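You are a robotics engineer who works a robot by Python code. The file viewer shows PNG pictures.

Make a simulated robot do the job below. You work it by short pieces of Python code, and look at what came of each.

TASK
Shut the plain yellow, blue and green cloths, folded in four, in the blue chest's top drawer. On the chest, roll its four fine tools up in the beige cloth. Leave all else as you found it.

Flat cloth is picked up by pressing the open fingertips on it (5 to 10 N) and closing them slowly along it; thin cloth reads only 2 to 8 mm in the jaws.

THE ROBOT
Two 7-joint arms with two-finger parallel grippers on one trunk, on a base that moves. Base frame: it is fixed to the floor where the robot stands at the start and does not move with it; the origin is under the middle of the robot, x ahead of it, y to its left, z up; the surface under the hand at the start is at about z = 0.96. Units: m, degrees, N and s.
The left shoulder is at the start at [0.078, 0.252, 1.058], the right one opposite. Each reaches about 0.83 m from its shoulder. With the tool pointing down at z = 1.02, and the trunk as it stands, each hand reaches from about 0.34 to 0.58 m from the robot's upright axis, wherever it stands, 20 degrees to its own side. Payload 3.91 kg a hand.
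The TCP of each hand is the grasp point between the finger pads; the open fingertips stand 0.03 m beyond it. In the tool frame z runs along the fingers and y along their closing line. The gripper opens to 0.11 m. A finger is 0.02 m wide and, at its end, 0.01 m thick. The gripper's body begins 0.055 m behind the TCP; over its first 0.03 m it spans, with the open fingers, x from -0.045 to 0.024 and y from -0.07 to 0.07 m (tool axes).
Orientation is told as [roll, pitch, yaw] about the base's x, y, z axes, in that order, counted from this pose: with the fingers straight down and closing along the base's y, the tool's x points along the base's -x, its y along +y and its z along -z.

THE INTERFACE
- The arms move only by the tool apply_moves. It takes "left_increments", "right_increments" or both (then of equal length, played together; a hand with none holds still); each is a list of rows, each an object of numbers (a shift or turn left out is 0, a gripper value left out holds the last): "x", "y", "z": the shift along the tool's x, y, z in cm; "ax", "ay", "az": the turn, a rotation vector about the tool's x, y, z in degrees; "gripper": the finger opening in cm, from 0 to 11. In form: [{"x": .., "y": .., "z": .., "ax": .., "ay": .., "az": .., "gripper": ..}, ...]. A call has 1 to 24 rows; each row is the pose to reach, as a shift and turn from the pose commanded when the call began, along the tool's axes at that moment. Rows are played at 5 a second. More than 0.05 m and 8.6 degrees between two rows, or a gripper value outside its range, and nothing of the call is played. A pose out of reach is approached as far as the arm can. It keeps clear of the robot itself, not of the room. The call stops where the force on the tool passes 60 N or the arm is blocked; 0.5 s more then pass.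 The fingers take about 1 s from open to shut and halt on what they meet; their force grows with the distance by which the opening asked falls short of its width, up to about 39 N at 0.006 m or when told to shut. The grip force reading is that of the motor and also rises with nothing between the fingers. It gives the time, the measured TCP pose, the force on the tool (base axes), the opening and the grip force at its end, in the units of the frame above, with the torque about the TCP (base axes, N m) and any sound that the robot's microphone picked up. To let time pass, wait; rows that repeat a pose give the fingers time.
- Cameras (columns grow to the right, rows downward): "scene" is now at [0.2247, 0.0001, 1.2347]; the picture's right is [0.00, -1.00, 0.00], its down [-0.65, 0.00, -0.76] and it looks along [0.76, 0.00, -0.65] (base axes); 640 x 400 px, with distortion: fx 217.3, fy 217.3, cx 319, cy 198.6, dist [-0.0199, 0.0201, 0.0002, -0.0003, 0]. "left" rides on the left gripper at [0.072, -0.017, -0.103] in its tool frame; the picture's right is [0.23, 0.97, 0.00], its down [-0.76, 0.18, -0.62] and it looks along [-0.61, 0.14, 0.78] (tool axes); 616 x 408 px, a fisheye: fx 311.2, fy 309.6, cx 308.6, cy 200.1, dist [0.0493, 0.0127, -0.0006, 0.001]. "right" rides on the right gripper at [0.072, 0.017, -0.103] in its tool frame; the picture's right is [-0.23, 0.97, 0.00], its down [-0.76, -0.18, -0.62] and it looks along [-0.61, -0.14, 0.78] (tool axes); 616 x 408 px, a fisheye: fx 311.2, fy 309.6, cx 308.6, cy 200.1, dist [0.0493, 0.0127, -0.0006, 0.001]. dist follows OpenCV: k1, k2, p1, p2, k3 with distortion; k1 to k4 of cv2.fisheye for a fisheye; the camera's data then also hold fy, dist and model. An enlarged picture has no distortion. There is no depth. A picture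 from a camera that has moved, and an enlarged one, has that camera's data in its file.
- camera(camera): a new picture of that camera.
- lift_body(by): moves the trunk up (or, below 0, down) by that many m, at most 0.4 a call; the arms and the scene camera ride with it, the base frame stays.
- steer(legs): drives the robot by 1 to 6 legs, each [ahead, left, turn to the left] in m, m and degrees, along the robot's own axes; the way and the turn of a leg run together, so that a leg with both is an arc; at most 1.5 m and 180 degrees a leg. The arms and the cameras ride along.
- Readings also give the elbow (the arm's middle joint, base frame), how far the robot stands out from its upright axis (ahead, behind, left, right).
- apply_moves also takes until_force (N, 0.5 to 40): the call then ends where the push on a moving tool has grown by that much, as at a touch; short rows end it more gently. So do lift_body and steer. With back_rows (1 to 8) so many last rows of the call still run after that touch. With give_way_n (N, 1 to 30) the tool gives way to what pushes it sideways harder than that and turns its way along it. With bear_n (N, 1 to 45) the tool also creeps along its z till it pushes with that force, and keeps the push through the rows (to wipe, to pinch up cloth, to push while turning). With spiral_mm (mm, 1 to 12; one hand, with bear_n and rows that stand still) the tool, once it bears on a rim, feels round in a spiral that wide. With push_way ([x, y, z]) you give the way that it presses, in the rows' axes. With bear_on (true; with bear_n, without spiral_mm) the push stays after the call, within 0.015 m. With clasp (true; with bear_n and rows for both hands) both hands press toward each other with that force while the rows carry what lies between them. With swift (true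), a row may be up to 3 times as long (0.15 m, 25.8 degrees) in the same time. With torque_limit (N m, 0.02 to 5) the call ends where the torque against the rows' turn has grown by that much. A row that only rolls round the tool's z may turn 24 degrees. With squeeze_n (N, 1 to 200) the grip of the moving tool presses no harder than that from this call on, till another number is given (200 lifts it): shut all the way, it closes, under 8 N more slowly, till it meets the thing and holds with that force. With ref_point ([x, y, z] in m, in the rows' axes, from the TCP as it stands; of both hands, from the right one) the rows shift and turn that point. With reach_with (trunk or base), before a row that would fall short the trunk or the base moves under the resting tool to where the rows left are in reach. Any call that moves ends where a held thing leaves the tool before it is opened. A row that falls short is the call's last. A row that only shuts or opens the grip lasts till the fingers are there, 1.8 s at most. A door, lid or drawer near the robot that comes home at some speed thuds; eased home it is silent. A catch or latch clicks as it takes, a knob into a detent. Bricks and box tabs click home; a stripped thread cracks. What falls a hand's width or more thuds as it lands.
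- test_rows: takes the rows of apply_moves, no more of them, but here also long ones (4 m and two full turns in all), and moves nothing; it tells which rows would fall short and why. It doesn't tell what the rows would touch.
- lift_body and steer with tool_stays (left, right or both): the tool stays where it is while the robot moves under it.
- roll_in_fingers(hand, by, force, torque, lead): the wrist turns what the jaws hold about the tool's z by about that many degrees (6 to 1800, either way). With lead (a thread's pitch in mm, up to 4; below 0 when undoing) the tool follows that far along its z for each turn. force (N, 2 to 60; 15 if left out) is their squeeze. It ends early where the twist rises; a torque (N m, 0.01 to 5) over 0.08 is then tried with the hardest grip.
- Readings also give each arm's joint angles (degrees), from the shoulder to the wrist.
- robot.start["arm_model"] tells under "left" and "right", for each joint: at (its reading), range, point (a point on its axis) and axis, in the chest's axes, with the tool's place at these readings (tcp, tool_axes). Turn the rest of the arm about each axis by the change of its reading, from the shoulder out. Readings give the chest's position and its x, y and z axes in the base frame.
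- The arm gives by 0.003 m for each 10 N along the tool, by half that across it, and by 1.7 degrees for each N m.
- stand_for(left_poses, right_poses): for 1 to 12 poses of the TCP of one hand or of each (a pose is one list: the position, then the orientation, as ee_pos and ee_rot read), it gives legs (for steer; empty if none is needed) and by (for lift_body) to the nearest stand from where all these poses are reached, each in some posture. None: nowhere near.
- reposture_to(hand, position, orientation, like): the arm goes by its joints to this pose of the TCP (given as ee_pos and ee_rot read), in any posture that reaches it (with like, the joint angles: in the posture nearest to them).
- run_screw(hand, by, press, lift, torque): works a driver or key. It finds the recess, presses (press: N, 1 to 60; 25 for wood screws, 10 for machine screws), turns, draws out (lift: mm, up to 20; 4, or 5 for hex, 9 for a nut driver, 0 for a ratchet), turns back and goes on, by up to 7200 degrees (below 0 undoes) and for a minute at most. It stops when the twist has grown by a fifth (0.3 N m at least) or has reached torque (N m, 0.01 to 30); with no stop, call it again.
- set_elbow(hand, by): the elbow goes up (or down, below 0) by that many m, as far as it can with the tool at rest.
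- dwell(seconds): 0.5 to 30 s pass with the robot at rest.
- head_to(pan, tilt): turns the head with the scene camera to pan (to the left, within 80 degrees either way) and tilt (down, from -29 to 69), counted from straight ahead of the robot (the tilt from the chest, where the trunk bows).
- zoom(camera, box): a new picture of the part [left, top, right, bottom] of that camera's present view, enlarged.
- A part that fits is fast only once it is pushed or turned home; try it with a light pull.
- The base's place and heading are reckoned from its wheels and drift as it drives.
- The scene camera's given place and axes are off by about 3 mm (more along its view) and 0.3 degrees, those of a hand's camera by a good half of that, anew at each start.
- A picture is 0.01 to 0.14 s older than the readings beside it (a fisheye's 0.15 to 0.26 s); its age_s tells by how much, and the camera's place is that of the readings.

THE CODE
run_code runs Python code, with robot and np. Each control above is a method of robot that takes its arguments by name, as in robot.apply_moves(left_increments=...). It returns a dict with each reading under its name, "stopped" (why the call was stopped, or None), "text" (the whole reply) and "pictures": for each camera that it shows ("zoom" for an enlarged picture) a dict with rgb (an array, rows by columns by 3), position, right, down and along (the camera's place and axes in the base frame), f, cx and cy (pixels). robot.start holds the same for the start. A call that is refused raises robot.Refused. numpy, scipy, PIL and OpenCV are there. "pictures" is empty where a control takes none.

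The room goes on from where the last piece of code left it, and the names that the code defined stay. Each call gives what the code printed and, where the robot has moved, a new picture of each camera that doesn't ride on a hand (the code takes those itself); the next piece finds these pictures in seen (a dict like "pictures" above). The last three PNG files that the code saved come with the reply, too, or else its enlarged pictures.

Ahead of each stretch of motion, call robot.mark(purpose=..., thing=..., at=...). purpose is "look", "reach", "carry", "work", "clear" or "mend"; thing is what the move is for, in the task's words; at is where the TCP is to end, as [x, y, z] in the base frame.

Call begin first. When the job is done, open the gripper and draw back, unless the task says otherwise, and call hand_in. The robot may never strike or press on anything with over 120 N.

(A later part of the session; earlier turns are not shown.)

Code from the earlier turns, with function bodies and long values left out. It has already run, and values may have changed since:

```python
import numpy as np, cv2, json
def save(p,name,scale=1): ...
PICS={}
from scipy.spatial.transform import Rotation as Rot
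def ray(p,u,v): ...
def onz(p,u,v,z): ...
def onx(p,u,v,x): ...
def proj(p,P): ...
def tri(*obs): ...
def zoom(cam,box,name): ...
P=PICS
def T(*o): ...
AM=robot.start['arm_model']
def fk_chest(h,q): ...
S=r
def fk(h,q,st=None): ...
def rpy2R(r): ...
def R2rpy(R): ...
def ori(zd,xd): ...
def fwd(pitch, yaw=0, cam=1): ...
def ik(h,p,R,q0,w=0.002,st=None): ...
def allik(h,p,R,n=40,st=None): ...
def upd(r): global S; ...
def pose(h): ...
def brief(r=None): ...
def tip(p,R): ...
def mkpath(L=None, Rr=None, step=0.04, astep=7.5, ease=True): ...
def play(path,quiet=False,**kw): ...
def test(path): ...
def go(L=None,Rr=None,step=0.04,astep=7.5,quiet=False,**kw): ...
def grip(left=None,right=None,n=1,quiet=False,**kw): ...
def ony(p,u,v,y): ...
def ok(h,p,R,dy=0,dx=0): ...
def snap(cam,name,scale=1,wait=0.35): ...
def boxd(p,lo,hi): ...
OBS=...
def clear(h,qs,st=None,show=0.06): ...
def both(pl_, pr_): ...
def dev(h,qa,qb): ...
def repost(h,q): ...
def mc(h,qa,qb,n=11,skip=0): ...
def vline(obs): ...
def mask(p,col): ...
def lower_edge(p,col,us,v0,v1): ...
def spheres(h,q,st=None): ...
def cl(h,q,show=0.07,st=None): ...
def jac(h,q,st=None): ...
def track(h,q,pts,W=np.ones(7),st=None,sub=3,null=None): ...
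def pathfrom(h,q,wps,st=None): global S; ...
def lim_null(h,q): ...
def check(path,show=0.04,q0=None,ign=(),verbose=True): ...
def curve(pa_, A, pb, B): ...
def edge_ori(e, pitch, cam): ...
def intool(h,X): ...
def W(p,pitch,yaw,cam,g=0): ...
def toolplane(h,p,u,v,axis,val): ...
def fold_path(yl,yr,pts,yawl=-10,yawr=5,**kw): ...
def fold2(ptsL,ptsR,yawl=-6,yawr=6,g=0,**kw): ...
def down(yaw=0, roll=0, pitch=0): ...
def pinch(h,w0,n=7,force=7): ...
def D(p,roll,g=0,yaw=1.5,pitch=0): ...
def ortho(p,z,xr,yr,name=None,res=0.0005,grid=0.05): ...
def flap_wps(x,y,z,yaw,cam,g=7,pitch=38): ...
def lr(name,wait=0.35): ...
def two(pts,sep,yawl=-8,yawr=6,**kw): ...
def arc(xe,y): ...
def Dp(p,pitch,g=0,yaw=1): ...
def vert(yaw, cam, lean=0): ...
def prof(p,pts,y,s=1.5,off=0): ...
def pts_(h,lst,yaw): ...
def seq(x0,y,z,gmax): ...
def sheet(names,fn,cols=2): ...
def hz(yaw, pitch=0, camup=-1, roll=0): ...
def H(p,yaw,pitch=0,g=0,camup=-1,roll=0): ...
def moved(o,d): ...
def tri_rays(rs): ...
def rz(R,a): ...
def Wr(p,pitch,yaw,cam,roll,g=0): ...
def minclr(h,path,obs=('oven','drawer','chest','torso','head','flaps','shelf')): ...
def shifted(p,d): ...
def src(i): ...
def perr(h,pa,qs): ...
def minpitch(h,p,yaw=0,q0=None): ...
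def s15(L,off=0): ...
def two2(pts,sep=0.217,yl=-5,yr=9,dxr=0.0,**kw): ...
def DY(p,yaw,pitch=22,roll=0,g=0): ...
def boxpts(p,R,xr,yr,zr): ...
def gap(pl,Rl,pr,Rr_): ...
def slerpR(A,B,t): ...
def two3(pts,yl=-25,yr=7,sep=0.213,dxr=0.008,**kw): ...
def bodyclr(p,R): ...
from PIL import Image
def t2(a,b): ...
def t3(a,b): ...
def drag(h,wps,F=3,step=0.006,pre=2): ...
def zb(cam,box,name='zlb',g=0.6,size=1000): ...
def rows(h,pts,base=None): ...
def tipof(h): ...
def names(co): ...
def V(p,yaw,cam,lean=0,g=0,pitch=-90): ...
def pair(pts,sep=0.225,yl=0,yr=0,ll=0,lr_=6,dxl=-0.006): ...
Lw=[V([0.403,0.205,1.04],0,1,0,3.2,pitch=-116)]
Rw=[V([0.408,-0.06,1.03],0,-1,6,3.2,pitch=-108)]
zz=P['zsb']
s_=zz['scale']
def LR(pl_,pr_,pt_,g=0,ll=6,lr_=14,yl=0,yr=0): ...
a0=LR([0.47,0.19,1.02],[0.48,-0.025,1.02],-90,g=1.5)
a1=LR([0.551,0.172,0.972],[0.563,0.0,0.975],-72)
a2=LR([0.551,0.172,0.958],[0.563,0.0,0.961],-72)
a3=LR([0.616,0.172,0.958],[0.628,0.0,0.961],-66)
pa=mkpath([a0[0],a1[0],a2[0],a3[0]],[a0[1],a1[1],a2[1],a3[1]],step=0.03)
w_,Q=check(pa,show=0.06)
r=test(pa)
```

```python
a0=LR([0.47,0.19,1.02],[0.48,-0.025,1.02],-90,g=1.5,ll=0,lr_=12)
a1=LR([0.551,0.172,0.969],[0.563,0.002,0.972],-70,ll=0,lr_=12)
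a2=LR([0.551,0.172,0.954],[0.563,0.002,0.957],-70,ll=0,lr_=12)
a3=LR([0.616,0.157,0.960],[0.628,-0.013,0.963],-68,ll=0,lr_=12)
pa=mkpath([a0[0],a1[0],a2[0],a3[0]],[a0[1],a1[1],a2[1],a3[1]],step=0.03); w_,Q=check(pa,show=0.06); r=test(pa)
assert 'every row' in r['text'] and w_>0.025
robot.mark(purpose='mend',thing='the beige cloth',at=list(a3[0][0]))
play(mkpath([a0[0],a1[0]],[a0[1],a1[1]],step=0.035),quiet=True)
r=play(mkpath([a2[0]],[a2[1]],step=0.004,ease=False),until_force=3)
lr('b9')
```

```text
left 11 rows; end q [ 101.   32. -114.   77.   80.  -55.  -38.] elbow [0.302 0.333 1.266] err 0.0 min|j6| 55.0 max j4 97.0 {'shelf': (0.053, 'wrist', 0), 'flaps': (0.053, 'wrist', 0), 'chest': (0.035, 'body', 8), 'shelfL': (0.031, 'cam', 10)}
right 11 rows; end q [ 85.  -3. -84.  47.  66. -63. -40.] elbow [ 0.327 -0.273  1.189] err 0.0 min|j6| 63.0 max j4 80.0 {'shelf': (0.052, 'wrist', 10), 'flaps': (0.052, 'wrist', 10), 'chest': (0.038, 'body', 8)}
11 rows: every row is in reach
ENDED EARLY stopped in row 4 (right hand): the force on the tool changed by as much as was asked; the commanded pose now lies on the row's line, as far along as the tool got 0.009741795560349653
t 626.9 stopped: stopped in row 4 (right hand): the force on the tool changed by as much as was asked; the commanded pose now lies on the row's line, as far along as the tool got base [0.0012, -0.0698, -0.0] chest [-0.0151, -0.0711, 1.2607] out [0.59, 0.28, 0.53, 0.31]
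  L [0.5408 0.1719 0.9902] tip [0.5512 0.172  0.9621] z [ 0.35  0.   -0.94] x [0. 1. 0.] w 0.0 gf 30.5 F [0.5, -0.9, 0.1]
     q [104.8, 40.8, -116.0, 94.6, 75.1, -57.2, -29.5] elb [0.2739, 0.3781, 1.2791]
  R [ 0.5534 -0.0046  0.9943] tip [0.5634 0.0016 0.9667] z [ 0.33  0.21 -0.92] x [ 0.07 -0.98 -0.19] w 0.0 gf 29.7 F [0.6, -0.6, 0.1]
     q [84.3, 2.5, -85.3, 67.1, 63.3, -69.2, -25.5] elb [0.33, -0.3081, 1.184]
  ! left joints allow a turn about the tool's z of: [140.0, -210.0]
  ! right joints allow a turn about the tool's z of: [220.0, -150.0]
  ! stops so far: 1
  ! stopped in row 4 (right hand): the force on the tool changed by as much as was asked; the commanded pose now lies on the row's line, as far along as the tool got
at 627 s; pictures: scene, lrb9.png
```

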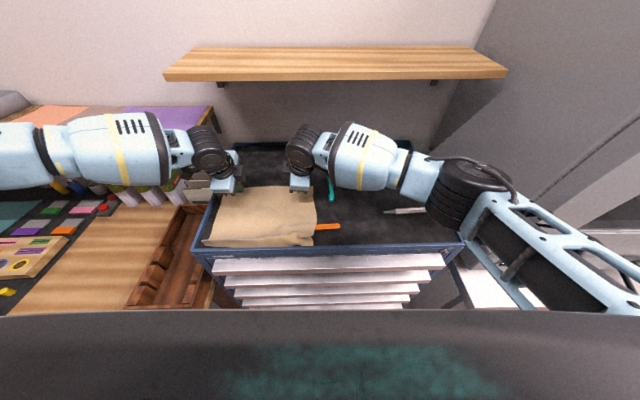

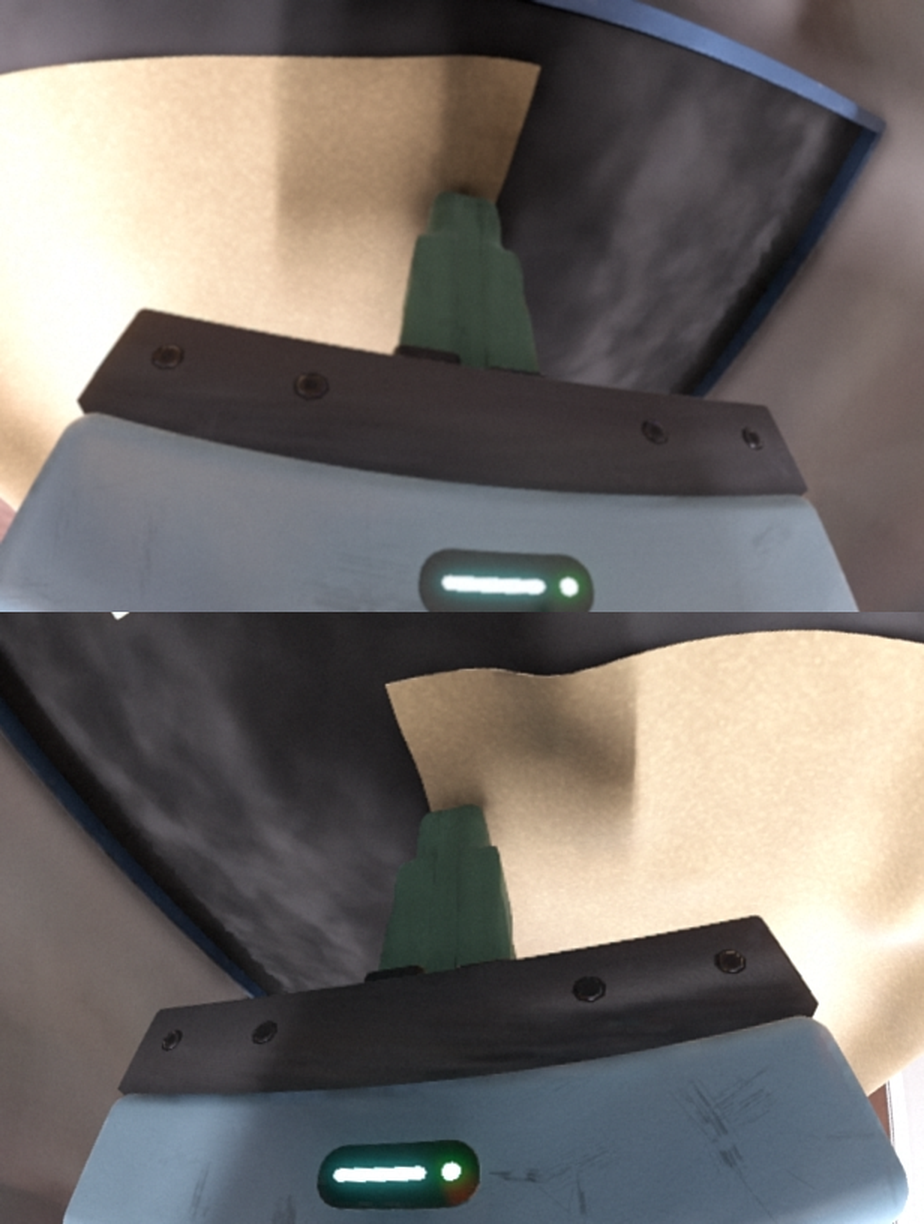

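```python
tl,tr=tipof('left'),tipof('right')
e_=LR(tl+[0.065,-0.015,-0.0005],tr+[0.065,-0.015,0],-70,ll=0,lr_=12)
pa=mkpath([e_[0]],[e_[1]],step=0.008)
for h in pa: pa[h]=[(pose(h)[0],pose(h)[1],0)]*3+pa[h]
w_,Q=check(pa,show=0.06); assert w_>0.025
robot.mark(purpose='mend',thing='the beige cloth',at=list(e_[0][0]))
play(pa,bear_n=3.5)
lr('b10')
zz=zb('scene',[190,150,355,258],'zsb',g=1,size=1300)
```

```text
left 13 rows; end q [ 101.   31. -113.   75.   83.  -56.  -41.] elbow [0.304 0.329 1.266] err 0.0 min|j6| 56.0 max j4 95.0 {'shelf': (0.05, 'wrist', 12), 'flaps': (0.05, 'wrist', 12), 'chest': (0.044, 'body', 12), 'shelfL': (0.029, 'cam', 12)}
right 13 rows; end q [ 85.  -5. -82.  44.  69. -65. -43.] elbow [ 0.327 -0.267  1.192] err 0.0 min|j6| 65.0 max j4 67.0 {'shelf': (0.043, 'wrist', 12), 'flaps': (0.043, 'wrist', 12), 'chest': (0.048, 'body', 5)}
t 630.0 stopped: None base [0.0012, -0.0698, -0.0] chest [-0.015, -0.0711, 1.2607] out [0.65, 0.28, 0.48, 0.31]
  L [0.6062 0.1575 0.9887] tip [0.6163 0.1574 0.9605] z [ 0.34 -0.   -0.94] x [-0.  1. -0.] w 0.0 gf 30.2 F [0.5, -1.0, 0.1]
     q [100.4, 31.3, -111.6, 74.8, 82.7, -57.2, -41.7] elb [0.3039, 0.3302, 1.262]
  R [ 0.6189 -0.0193  0.9939] tip [ 0.6289 -0.0131  0.9663] z [ 0.33  0.21 -0.92] x [ 0.07 -0.98 -0.19] w 0.0 gf 30.0 F [0.7, -0.3, -0.3]
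     q [85.0, -4.9, -81.5, 43.2, 67.8, -65.2, -43.0] elb [0.327, -0.2652, 1.191]
  ! left joints allow a turn about the tool's z of: [130.0, -210.0]
  ! right joints allow a turn about the tool's z of: [220.0, -130.0]
  ! stops so far: 1
at 630 s; pictures: scene, lrb10.png, zsb.png
```

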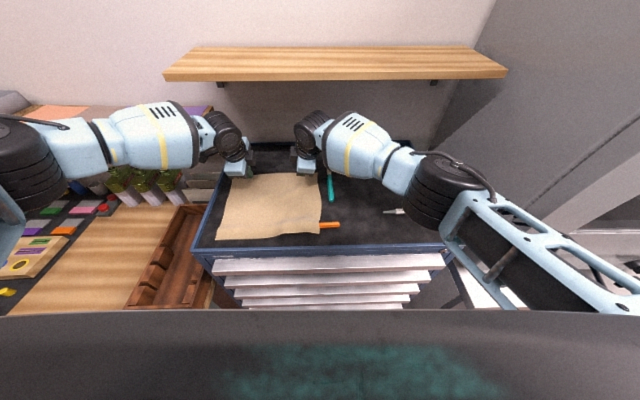

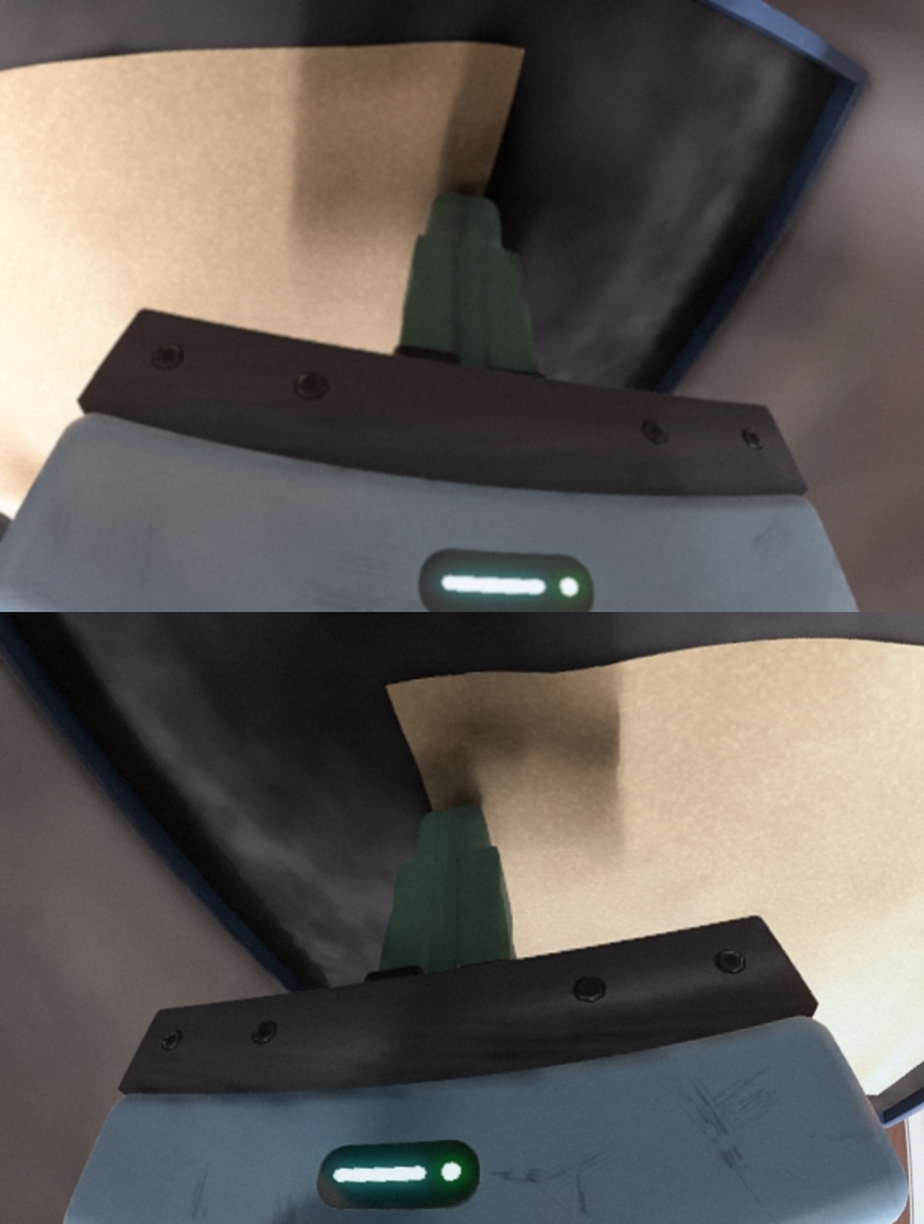

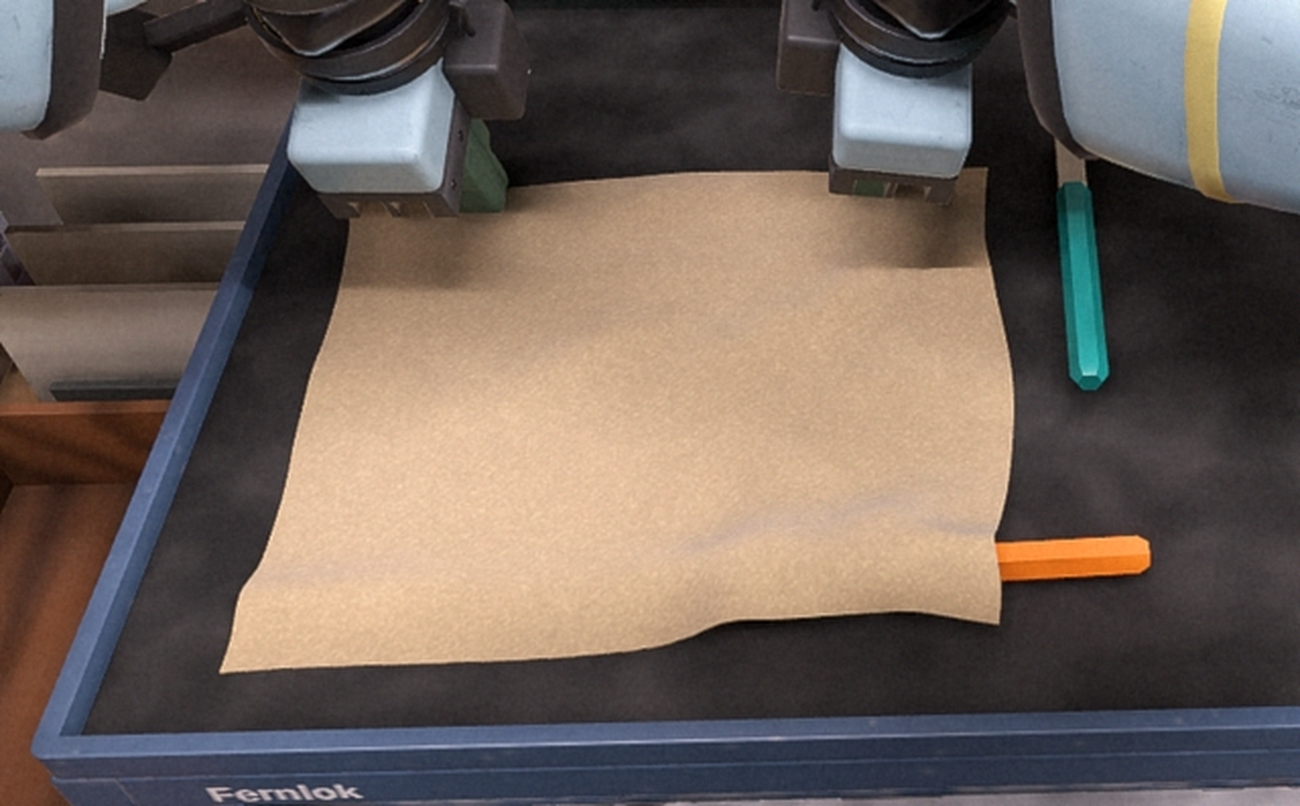

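```python
zz=P['zsb']
ortho(zz,0.958,(0.34,0.68),(-0.14,0.26),'ob',res=0.00035,grid=0.02)
print('Lfar',onz(P['lb10'],524/1.5,48/1.5,0.958),'Rfar',onz(P['rb10'],386/1.5,(685-612)/1.5,0.962))
p0_=P['sb0'] if 'sb0' in P else PICS['sb0']
Image.fromarray(p0_['rgb'][150:245,270:450]).resize((1440,760),Image.LANCZOS).save('tools.png')
```

```text
Lfar [0.6204 0.2153 0.958 ] Rfar [ 0.639 -0.066  0.962]
at 630 s; pictures: ob.png, tools.png
```

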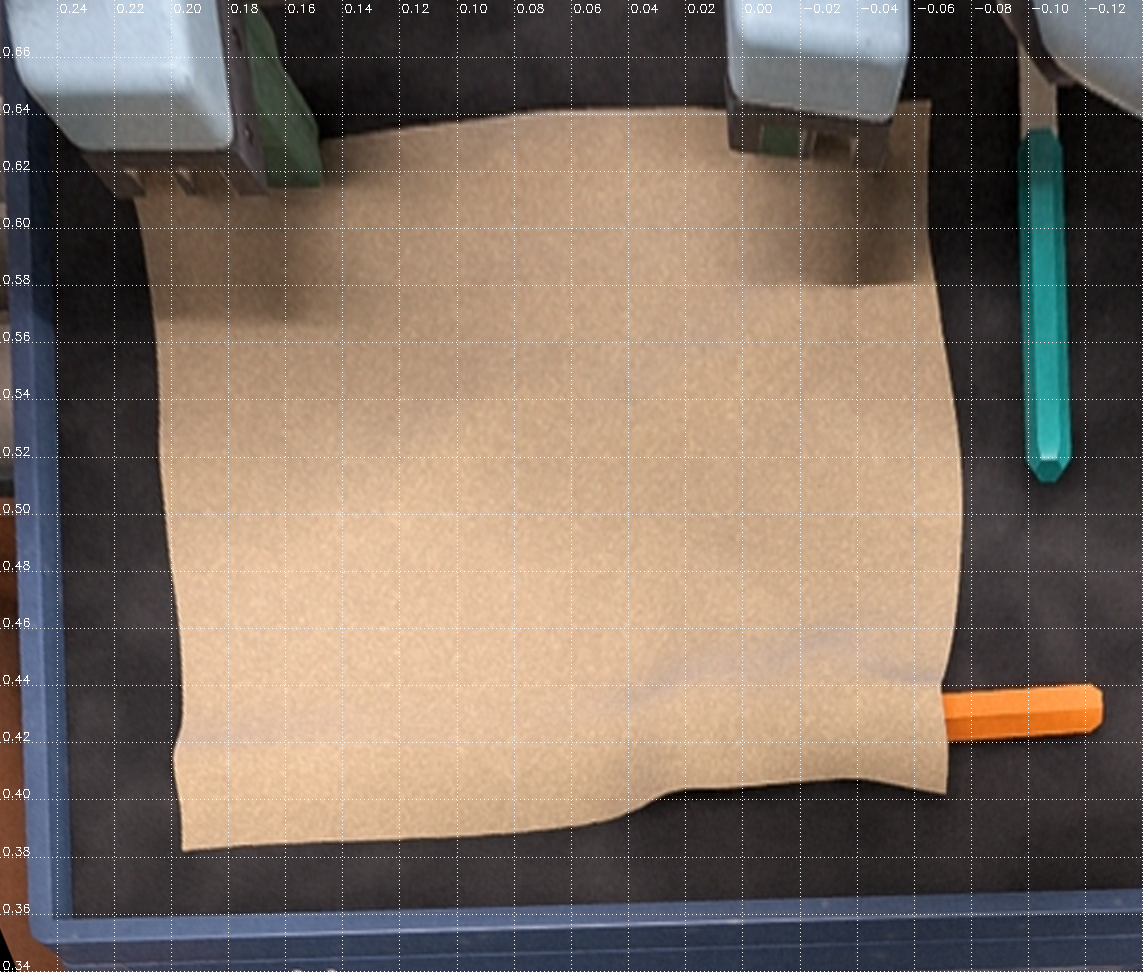

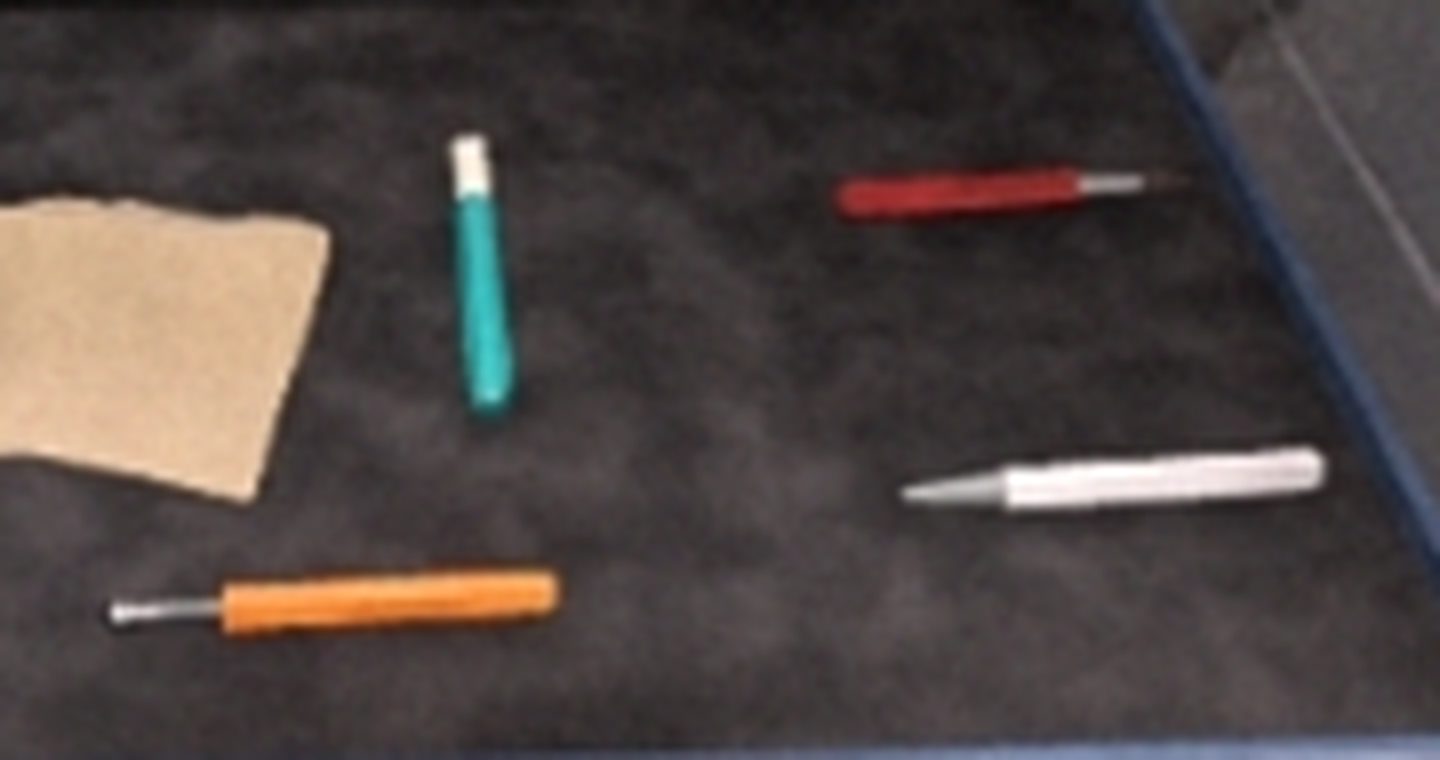

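```python
def Y(p,pitch=-90,yaw=0,g=0,roll=0):
    # closing line across (along y), camera on the far/upper side; pitch as in fwd; roll>0 points the fingers to the left
    a=np.radians(pitch)
    R=ori([np.cos(a),0,np.sin(a)],[-np.sin(a),0,np.cos(a)])
    R=Rot.from_euler('z',yaw,degrees=True).as_matrix()@Rot.from_euler('x',roll,degrees=True).as_matrix()@R
    return (tip(p,R),R,g)
print(Y([0,0,0])[1].round(2))
Lw=[V([0.60,0.16,0.99],0,1,0,0,pitch=-70),V([0.51,0.19,1.04],-30,1,0,2,pitch=-78),Y([0.41,0.235,1.05],-80,0,4.4)]
Rw=[V([0.612,-0.018,0.992],0,-1,12,0,pitch=-70),V([0.52,-0.07,1.025],1,-1,6,2,pitch=-78),V([0.431,-0.103,1.005],2.5,-1,0,3.2)]
pa=mkpath(Lw,Rw,step=0.035,astep=7.8); w_,Q=check(pa,show=0.06); r=test(pa)
```

```text
[[ 1.  0.  0.]
 [ 0. -1.  0.]
 [ 0.  0. -1.]]
left 14 rows; end q [ 118.   64. -112.  120.   87.  -76. -124.] elbow [0.172 0.466 1.307] err 0.0 min|j6| 59.0 max j4 120.0 {'shelf': (0.04, 'wrist', 1), 'flaps': (0.04, 'wrist', 1), 'shelfL': (0.032, 'cam', 0)}
right 14 rows; end q [ 87.  17. -82.  94.  80. -95. -17.] elbow [ 0.327 -0.393  1.203] err 0.0 min|j6| 67.0 max j4 94.0 {'oven': (0.056, 'upper', 11), 'shelf': (0.032, 'wrist', 1), 'flaps': (0.032, 'wrist', 1)}
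14 rows: every row is in reach
at 630 s; pictures: scene
```

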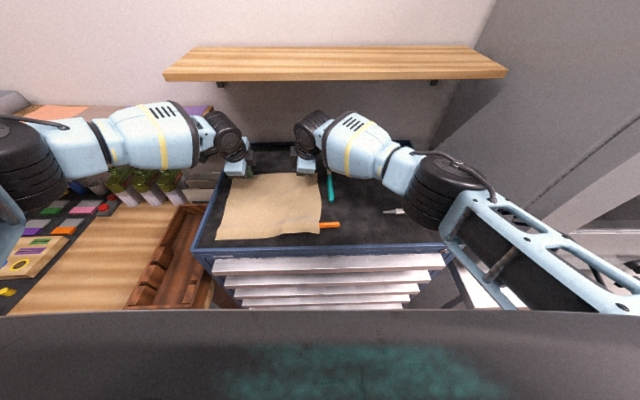

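```python
assert 'every row' in r['text'] and w_>0.025
Lw[0]=V([0.606,0.158,0.987],0,1,0,0,pitch=-70);Rw[0]=V([0.618,-0.018,0.990],0,-1,12,0,pitch=-70)
pa=mkpath(Lw,Rw,step=0.035,astep=7.8); w_,Q=check(pa,show=0.04); assert w_>0.02
robot.mark(purpose='reach',thing='the orange tool',at=list(Rw[-1][0]))
play(pa)
lr('c1')
zz=zb('right',[200,0,420,160],'zrb',g=1,size=900)
```

```text
left 14 rows; end q [ 117.   64. -112.  120.   87.  -76. -124.] elbow [0.172 0.466 1.306] err 0.0 min|j6| 59.0 max j4 120.0 {'shelf': (0.035, 'wrist', 1), 'flaps': (0.035, 'wrist', 1), 'shelfL': (0.031, 'cam', 0)}
right 14 rows; end q [ 87.  17. -82.  94.  80. -95. -17.] elbow [ 0.327 -0.393  1.203] err 0.0 min|j6| 67.0 max j4 95.0 {'shelf': (0.027, 'wrist', 1), 'flaps': (0.027, 'wrist', 1)}
t 633.1 stopped: None base [0.0012, -0.0698, -0.0] chest [-0.0143, -0.0711, 1.2601] out [0.48, 0.28, 0.61, 0.38]
  L [0.4044 0.2344 1.0793] tip [0.4096 0.2343 1.0498] z [ 0.17 -0.   -0.98] x [0.98 0.01 0.17] w 0.0431 gf 0.0 F [0.5, -0.5, -0.1]
     q [118.3, 63.5, -112.7, 120.6, 87.3, -76.1, -123.3] elb [0.1721, 0.4669, 1.307]
  R [ 0.4301 -0.103   1.0336] tip [ 0.4302 -0.1028  1.0036] z [ 0.    0.01 -1.  ] x [ 0.04 -1.   -0.01] w 0.0313 gf 0.0 F [0.1, 0.0, 0.4]
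     q [86.7, 17.3, -81.8, 94.6, 79.7, -95.3, -16.3] elb [0.327, -0.394, 1.1989]
  ! left joints allow a turn about the tool's z of: [40.0, -290.0]
  ! right joints allow a turn about the tool's z of: [190.0, -150.0]
  ! stops so far: 1
at 633 s; pictures: scene, lrc1.png, zrb.png
```

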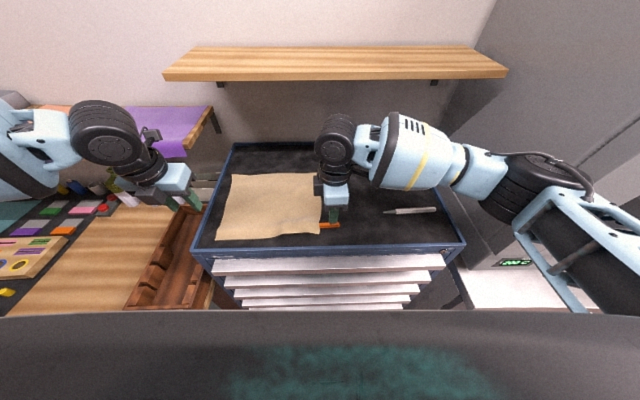

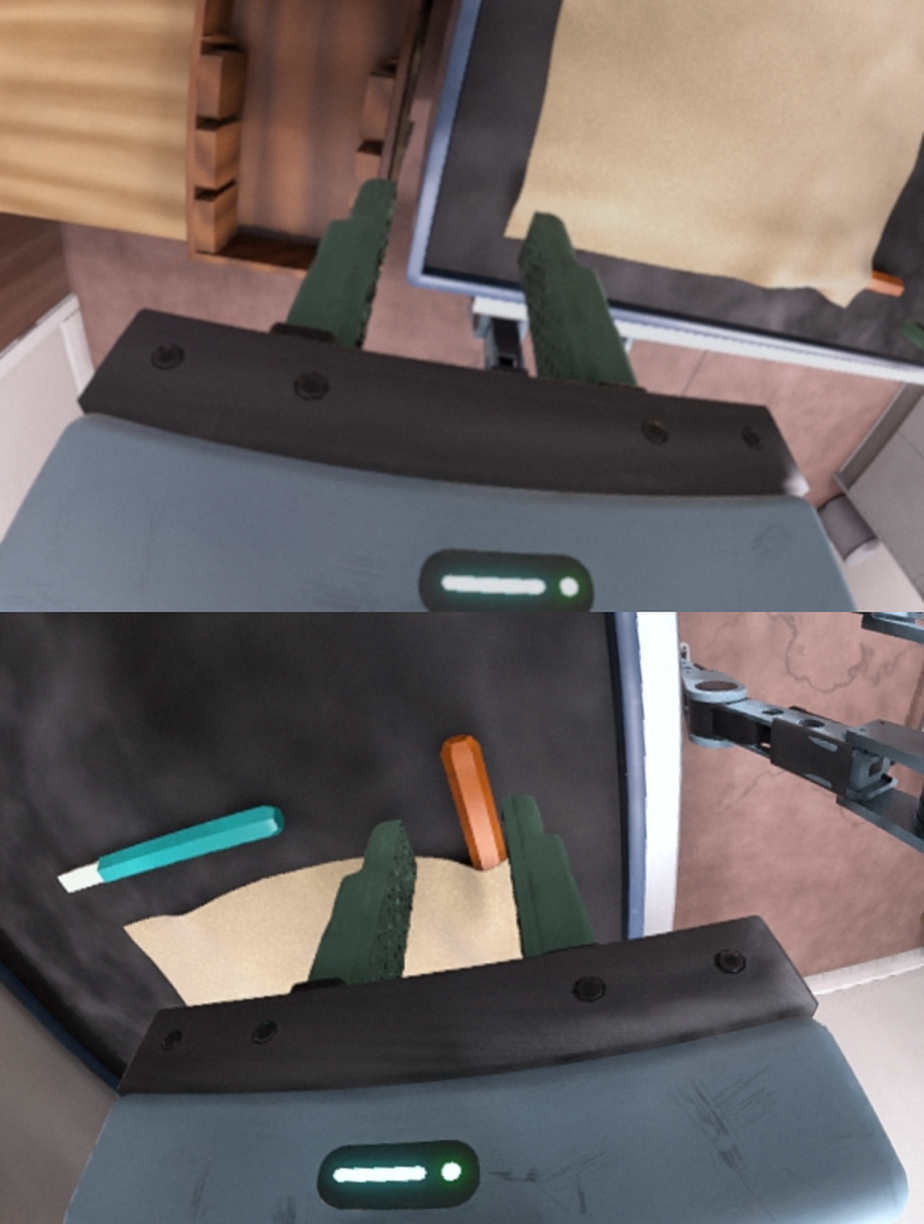

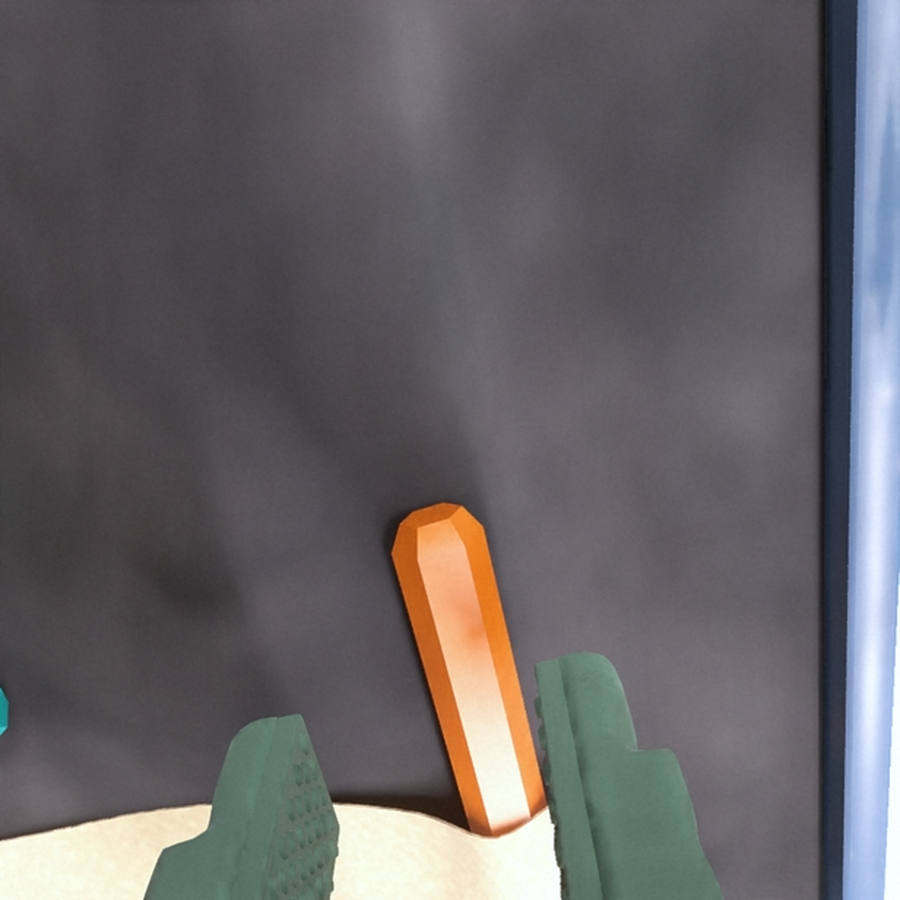

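```python
def rod(pic,s,e1,e2,z=0.966):
    A=[onz(pic,u/s,v/s,z)[:2] for u,v in e1];B=[onz(pic,u/s,v/s,z)[:2] for u,v in e2]
    d=(A[1]-A[0])/np.linalg.norm(A[1]-A[0])+(B[1]-B[0])/np.linalg.norm(B[1]-B[0]);d/=np.linalg.norm(d)
    nrm=np.array([-d[1],d[0]]);wd=abs(((B[0]+B[1]-A[0]-A[1])/2)@nrm)
    c0,c1=(A[0]+B[0])/2,(A[1]+B[1])/2
    print('from',c0.round(4),'to',c1.round(4),'heading',round(float(np.degrees(np.arctan2(d[1],d[0]))),1),'width',round(float(wd),4))
    return c0,c1,d,wd
zz=P['zrb'];s_=zz['scale']
o_=rod(zz,s_,[(392,552),(466,822)],[(485,530),(546,800)])
print('end',onz(zz,427/s_,506/s_,0.966))
t_=rod(P['rc1'],1.5,[(266,806-612),(99,859-612)],[(276,835-612),(108,881-612)])
print('teal end',onz(P['rc1'],281/1.5,(819-612)/1.5,0.966),'tip',onz(P['rc1'],63/1.5,(884-612)/1.5,0.966))
zz=zb('scene',[365,160,450,222],'zsb',g=0.8,size=1200)
```

```text
from [ 0.4273 -0.1193] to [ 0.4246 -0.0679] heading 93.0 width 0.0152
end [ 0.4279 -0.1249  0.966 ]
from [ 0.5121 -0.1065] to [ 0.6193 -0.1046] heading 1.0 width 0.0138
teal end [ 0.5073 -0.1062  0.966 ] tip [ 0.6567 -0.1038  0.966 ]
at 633 s; pictures: zsb.png
```

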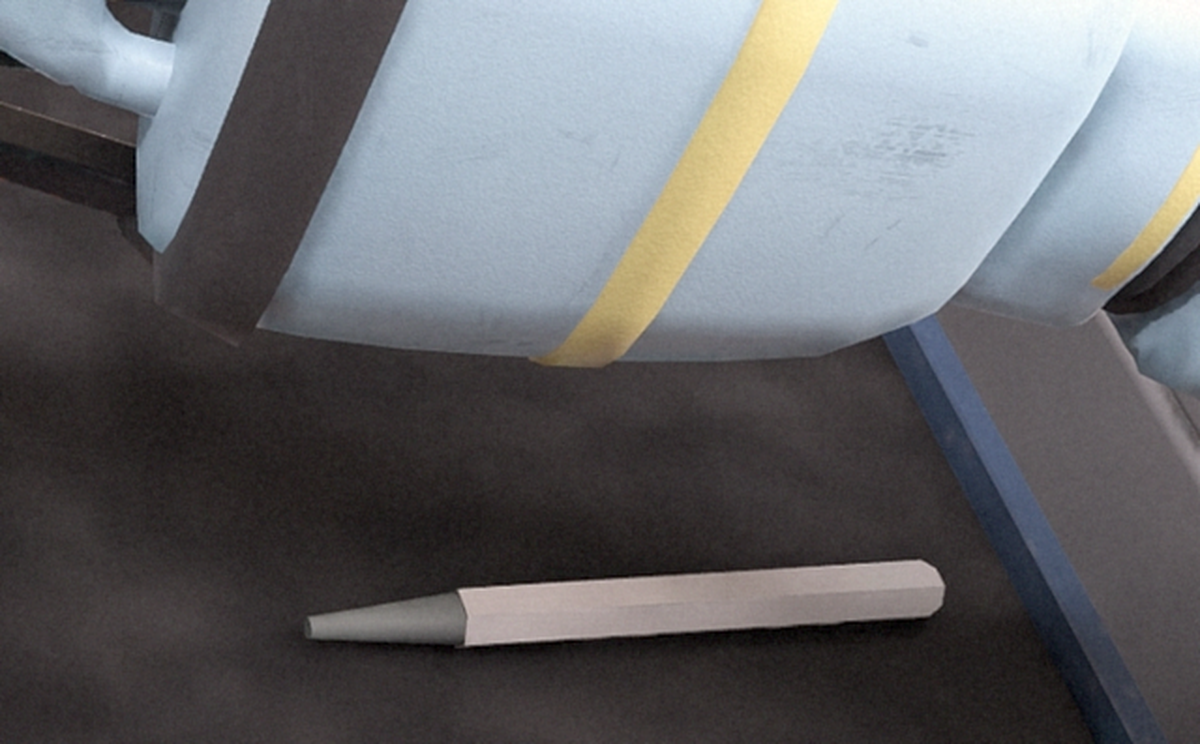

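```python
gp=np.array([0.4259,-0.092,0.9615])
robot.mark(purpose='reach',thing='the orange tool',at=list(V(gp,3,-1)[0]))
play(mkpath(Rr=[V(gp+[0,0,0.016],3,-1,0,2.8),V(gp,3,-1,0,2.8)],step=[0.018,0.009]),quiet=True)
print(S['right_wrist_force'])
grip(right=0,squeeze_n=20)
snap('right','r1',1.5)
```

```text
[0.5, 0.1, 0.2]
t 635.5 stopped: None base [0.0012, -0.0698, -0.0] chest [-0.0146, -0.0711, 1.2604] out [0.48, 0.28, 0.61, 0.37]
  L [0.4048 0.2344 1.0797] tip [0.41   0.2343 1.0501] z [ 0.17 -0.   -0.99] x [0.99 0.01 0.17] w 0.0431 gf 0.0 F [0.3, -0.6, 0.0]
     q [118.1, 63.4, -112.7, 120.4, 87.4, -76.1, -123.2] elb [0.172, 0.4661, 1.308]
  R [ 0.4257 -0.0913  0.9914] tip [ 0.4258 -0.0914  0.9614] z [ 0. -0. -1.] x [ 0.05 -1.    0.  ] w 0.0139 gf 19.1 F [0.3, 0.0, 0.2]
     q [83.7, 15.4, -85.4, 92.5, 76.4, -91.6, -16.7] elb [0.3249, -0.3819, 1.1808]
  ! right joints allow a turn about the tool's z of: [200.0, -150.0]
  ! stops so far: 1
at 636 s; pictures: scene, r1.png
```

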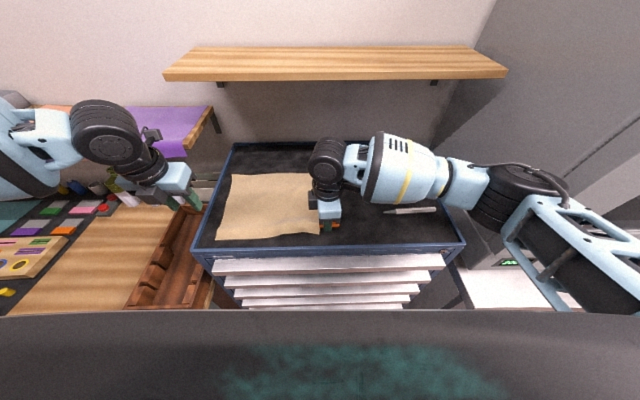

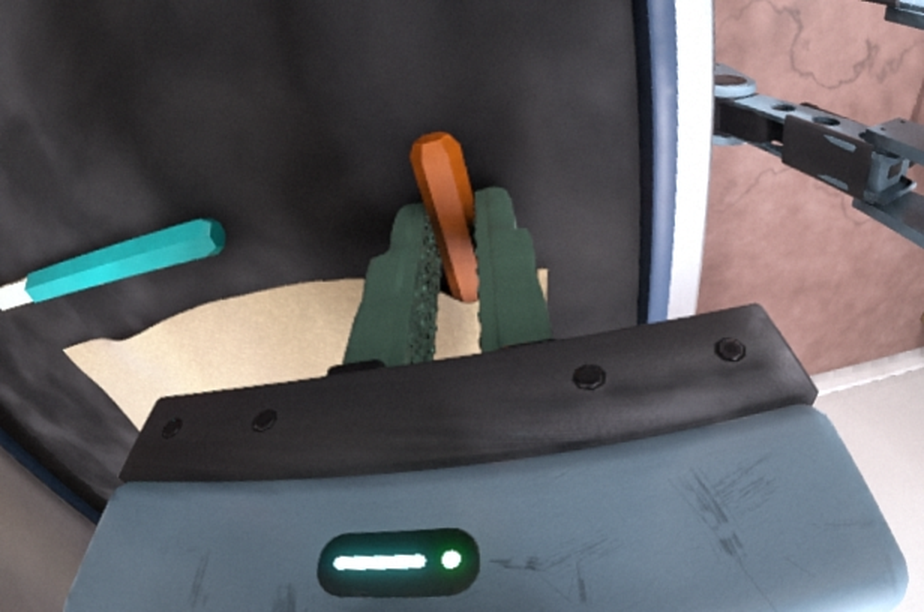

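```python
d_=np.array([0.052,-0.9986,0])
Rw=[V(gp+d_*0.02+[0,0,0.002],3,-1),V(gp+d_*0.10+[0,0,0.003],3,-1),V(gp+d_*0.108+[0.004,0,0.03],3,-1),V([0.447,-0.14,1.005],3,-1)]
pa=mkpath(Rr=Rw,step=[0.012,0.02,0.02,0.03]); w_,Q=check(pa,show=0.06); r=test(pa)
assert 'every row' in r['text'] and w_>0.015
robot.mark(purpose='carry',thing='the orange tool',at=list(Rw[-1][0]))
play(pa)
lr('c2')
zz=zb('scene',[190,150,355,258],'zsb',g=1,size=1300)
ortho(zz,0.958,(0.34,0.68),(-0.14,0.26),'ob',res=0.00035,grid=0.02)
```

```text
right 11 rows; end q [ 88.  22. -82.  94.  81. -94. -22.] elbow [ 0.321 -0.421  1.206] err 0.0 min|j6| 91.0 max j4 102.0 {'oven': (0.002, 'upper', 7)}
11 rows: every row is in reach
Traceback (most recent call last):
  File "code390", line 4, in <module>
    assert 'every row' in r['text'] and w_>0.015
           ^^^^^^^^^^^^^^^^^^^^^^^^^^^^^^^^^^^^^
AssertionError
at 636 s; pictures: scene
```

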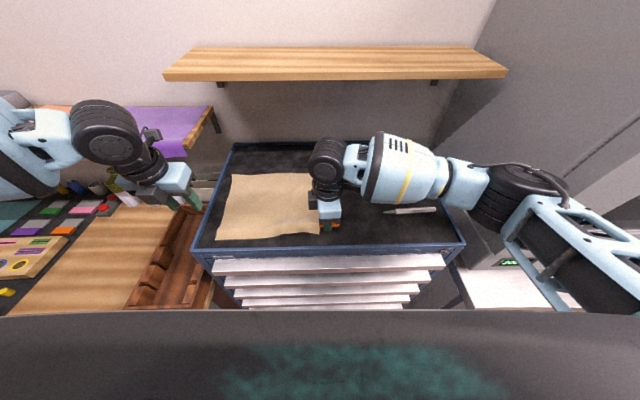

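```python
def swivel_q(h,p,R,q0,dz):
    # posture with the elbow dz higher, by small null-space steps
    q=np.array(q0,float); z0=fk(h,q)[2][3][2]
    for _ in range(200):
        if (fk(h,q)[2][3][2]-z0-dz)*np.sign(dz)>=0: break
        J=[];p_,R_=fk(h,q)[:2];ez=[]
        for j in range(7):
            d=np.zeros(7);d[j]=0.1;p2,R2,pts2,_=fk(h,q+d)
            J.append(np.r_[(p2-p_),Rot.from_matrix(R2@R_.T).as_rotvec()*0.2]/0.1);ez.append((pts2[3][2]-fk(h,q)[2][3][2])/0.1)
        nv=np.linalg.svd(np.array(J).T)[2][-1];nv*=np.sign(nv@ez)*np.sign(dz)
        q,e=ik(h,p,R,q+nv*2.0)
    return q
pR,RR=pose('right')
qup=swivel_q('right',pR,RR,S['right_joint angles'],0.16); print(qup.round(),fk('right',qup)[2][3].round(3))
print(np.array(AM['right']['range']))
check(pa,show=0.08,q0={'right':qup})
seq=Rw+[V([0.464,0.03,0.995],2.5,-1),V([0.464,0.03,0.963],2.5,-1),V([0.464,0.02,1.0],2.5,-1),V([0.475,-0.33,1.0],3,-1),V([0.475,-0.33,0.962],3,-1)]
pb=mkpath(Rr=seq,step=0.03); check(pb,show=0.08,q0={'right':qup})
```

```text
[ 115.    6. -126.   93.  109.  -57.  -18.] [ 0.328 -0.335  1.342]
[[ -66.  170.]
 [ -23.  147.]
 [-147.  147.]
 [   2.  144.]
 [-164.  164.]
 [-115.  115.]
 [-172.  172.]]
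right 11 rows; end q [ 120.   14. -126.   94.  113.  -60.  -26.] elbow [ 0.316 -0.381  1.367] err 0.0 min|j6| 55.0 max j4 102.0 {'oven': (0.032, 'upper', 7), 'chest': (0.066, 'body', 0)}
right 29 rows; end q [ 118.   37. -134.   95.  105.  -59.  -46.] elbow [ 0.273 -0.507  1.334] err 0.0 min|j6| 55.0 max j4 102.0 {'oven': (-0.022, 'fore', 28), 'shelf': (0.076, 'wrist', 26), 'flaps': (0.076, 'wrist', 26), 'chest': (0.066, 'body', 28)}
at 636 s; pictures: none, as the robot has not moved
```

```python
snap('left','l1',2)
pic=PICS['l1']
for nm,uv,z_ in [('bench edge a',(0,283),0.78),('bench edge b',(246,317),0.78),('tray a',(255,340),0.78),('tray b',(410,362),0.78),('floor a',(82,310),0),('floor b',(105,400),0),('floor c',(110,490),0)]:
    print(nm,onz(pic,uv[0]/2,uv[1]/2,z_).round(3))
print([k for k in PICS if k[0] in 'ls'][:60])
print(robot.start['text'][:1500])
```

```text
bench edge a [0.242 0.74  0.78 ]
bench edge b [0.251 0.476 0.78 ]
tray a [0.233 0.469 0.78 ]
tray b [0.239 0.341 0.78 ]
floor a [-0.199  1.375  0.   ]
floor b [-0.448  1.347  0.   ]
floor c [-0.763  1.406  0.   ]
['s0', 's1', 's2', 'l2', 's3', 's4', 's5', 'l3', 'l4', 's6', 's7', 'l5', 'l6', 's8', 'l7', 's9', 'l8', 's10', 's11', 'l10', 's12', 'l11', 'l14', 'l15', 'l16', 'l17', 'l18', 's18', 'l19', 'l20', 'l22', 's22', 'l23', 's23', 'l24', 'l25', 'l26', 's26', 'l27', 'l28', 'l29', 'l30', 's30', 'l31', 'l32', 'l34', 'l35', 'l36', 'l37', 'l38', 'l39', 'l40', 'l41', 's41', 'l42', 'l43', 'l44', 'l45', 'l46', 'l47']
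time: 0.0
left_ee_pos: [0.3616, 0.0675, 1.1086]
left_ee_rot: [-0.1, 0.3, 0.2]
left_wrist_force: [0.0, 0.0, 0.0]
left_torque: [0.0, 0.0, 0.0]
left_gripper_width: 0.11
left_grasp_force: 0.0
left_joint angles: [153.6, 25.2, -79.7, 110.1, 125.5, -100.6, 91.3]
left_elbow: [0.3432, 0.3669, 1.2241]
right_ee_pos: [0.3602, -0.2969, 1.1141]
right_ee_rot: [-0.4, -0.1, 0.3]
right_wrist_force: [0.0, 0.0, 0.0]
right_torque: [0.0, 0.0, 0.0]
right_gripper_width: 0.11
right_grasp_force: 0.0
right_joint angles: [26.2, 129.8, 36.0, 119.0, -43.4, 90.6, -135.7]
right_elbow: [0.1271, -0.4958, 1.2801]
trunk travel left (down, up): [-0.32, 0.194]
robot x, y, heading: [0.0024, 0.003, 0.2]
stands out: [0.43, 0.31, 0.43, 0.58]
chest position: [0.0608, 0.0001, 1.0686]
chest axes: [[0.8432, 0.0, -0.5376], [0.0, 1.0, 0.0], [0.5376, 0.0, 0.8432]]
head pan, tilt: [0.0, 40.4]
at 636 s; pictures: l1.png
```

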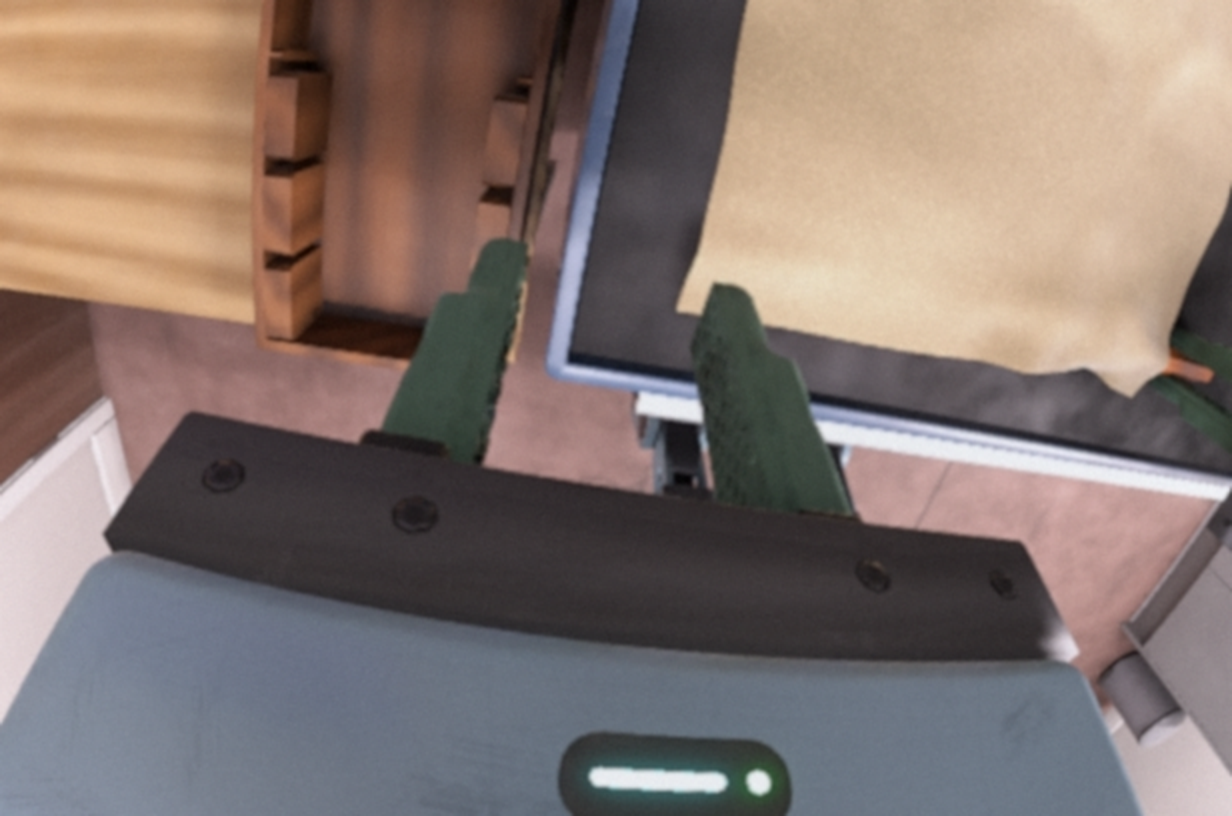

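```python
import inspect
print(pose('left')); print(pose('right'))
print(OBS)
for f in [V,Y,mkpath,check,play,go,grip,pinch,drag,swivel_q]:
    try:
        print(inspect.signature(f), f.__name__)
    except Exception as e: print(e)
snap('scene','s_now',2)
```

```text
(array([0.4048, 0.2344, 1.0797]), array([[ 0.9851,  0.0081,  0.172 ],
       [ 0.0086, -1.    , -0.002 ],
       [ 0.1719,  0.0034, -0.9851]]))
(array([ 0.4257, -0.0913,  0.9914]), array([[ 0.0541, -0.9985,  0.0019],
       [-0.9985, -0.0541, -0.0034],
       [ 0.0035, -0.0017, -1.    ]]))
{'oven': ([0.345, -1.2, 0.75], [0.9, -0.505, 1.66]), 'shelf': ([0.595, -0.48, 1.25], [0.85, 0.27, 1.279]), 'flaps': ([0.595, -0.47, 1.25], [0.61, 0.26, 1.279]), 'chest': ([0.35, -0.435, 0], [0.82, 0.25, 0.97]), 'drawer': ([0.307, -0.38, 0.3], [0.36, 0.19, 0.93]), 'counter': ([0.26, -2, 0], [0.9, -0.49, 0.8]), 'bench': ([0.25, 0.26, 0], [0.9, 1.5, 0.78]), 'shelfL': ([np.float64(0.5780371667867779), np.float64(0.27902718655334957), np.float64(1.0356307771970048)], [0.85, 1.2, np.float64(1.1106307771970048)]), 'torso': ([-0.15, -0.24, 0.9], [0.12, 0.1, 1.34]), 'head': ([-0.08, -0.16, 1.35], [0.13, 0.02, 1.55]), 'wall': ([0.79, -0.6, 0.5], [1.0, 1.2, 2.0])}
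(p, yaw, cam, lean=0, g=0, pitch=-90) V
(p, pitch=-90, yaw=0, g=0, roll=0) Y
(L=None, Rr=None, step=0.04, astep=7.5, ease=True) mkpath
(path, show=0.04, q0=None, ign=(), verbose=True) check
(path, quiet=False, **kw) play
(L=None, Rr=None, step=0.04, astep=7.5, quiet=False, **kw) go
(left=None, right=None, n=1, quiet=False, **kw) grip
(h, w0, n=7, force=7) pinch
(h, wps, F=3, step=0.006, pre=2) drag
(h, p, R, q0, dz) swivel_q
at 636 s; pictures: s_now.png
```

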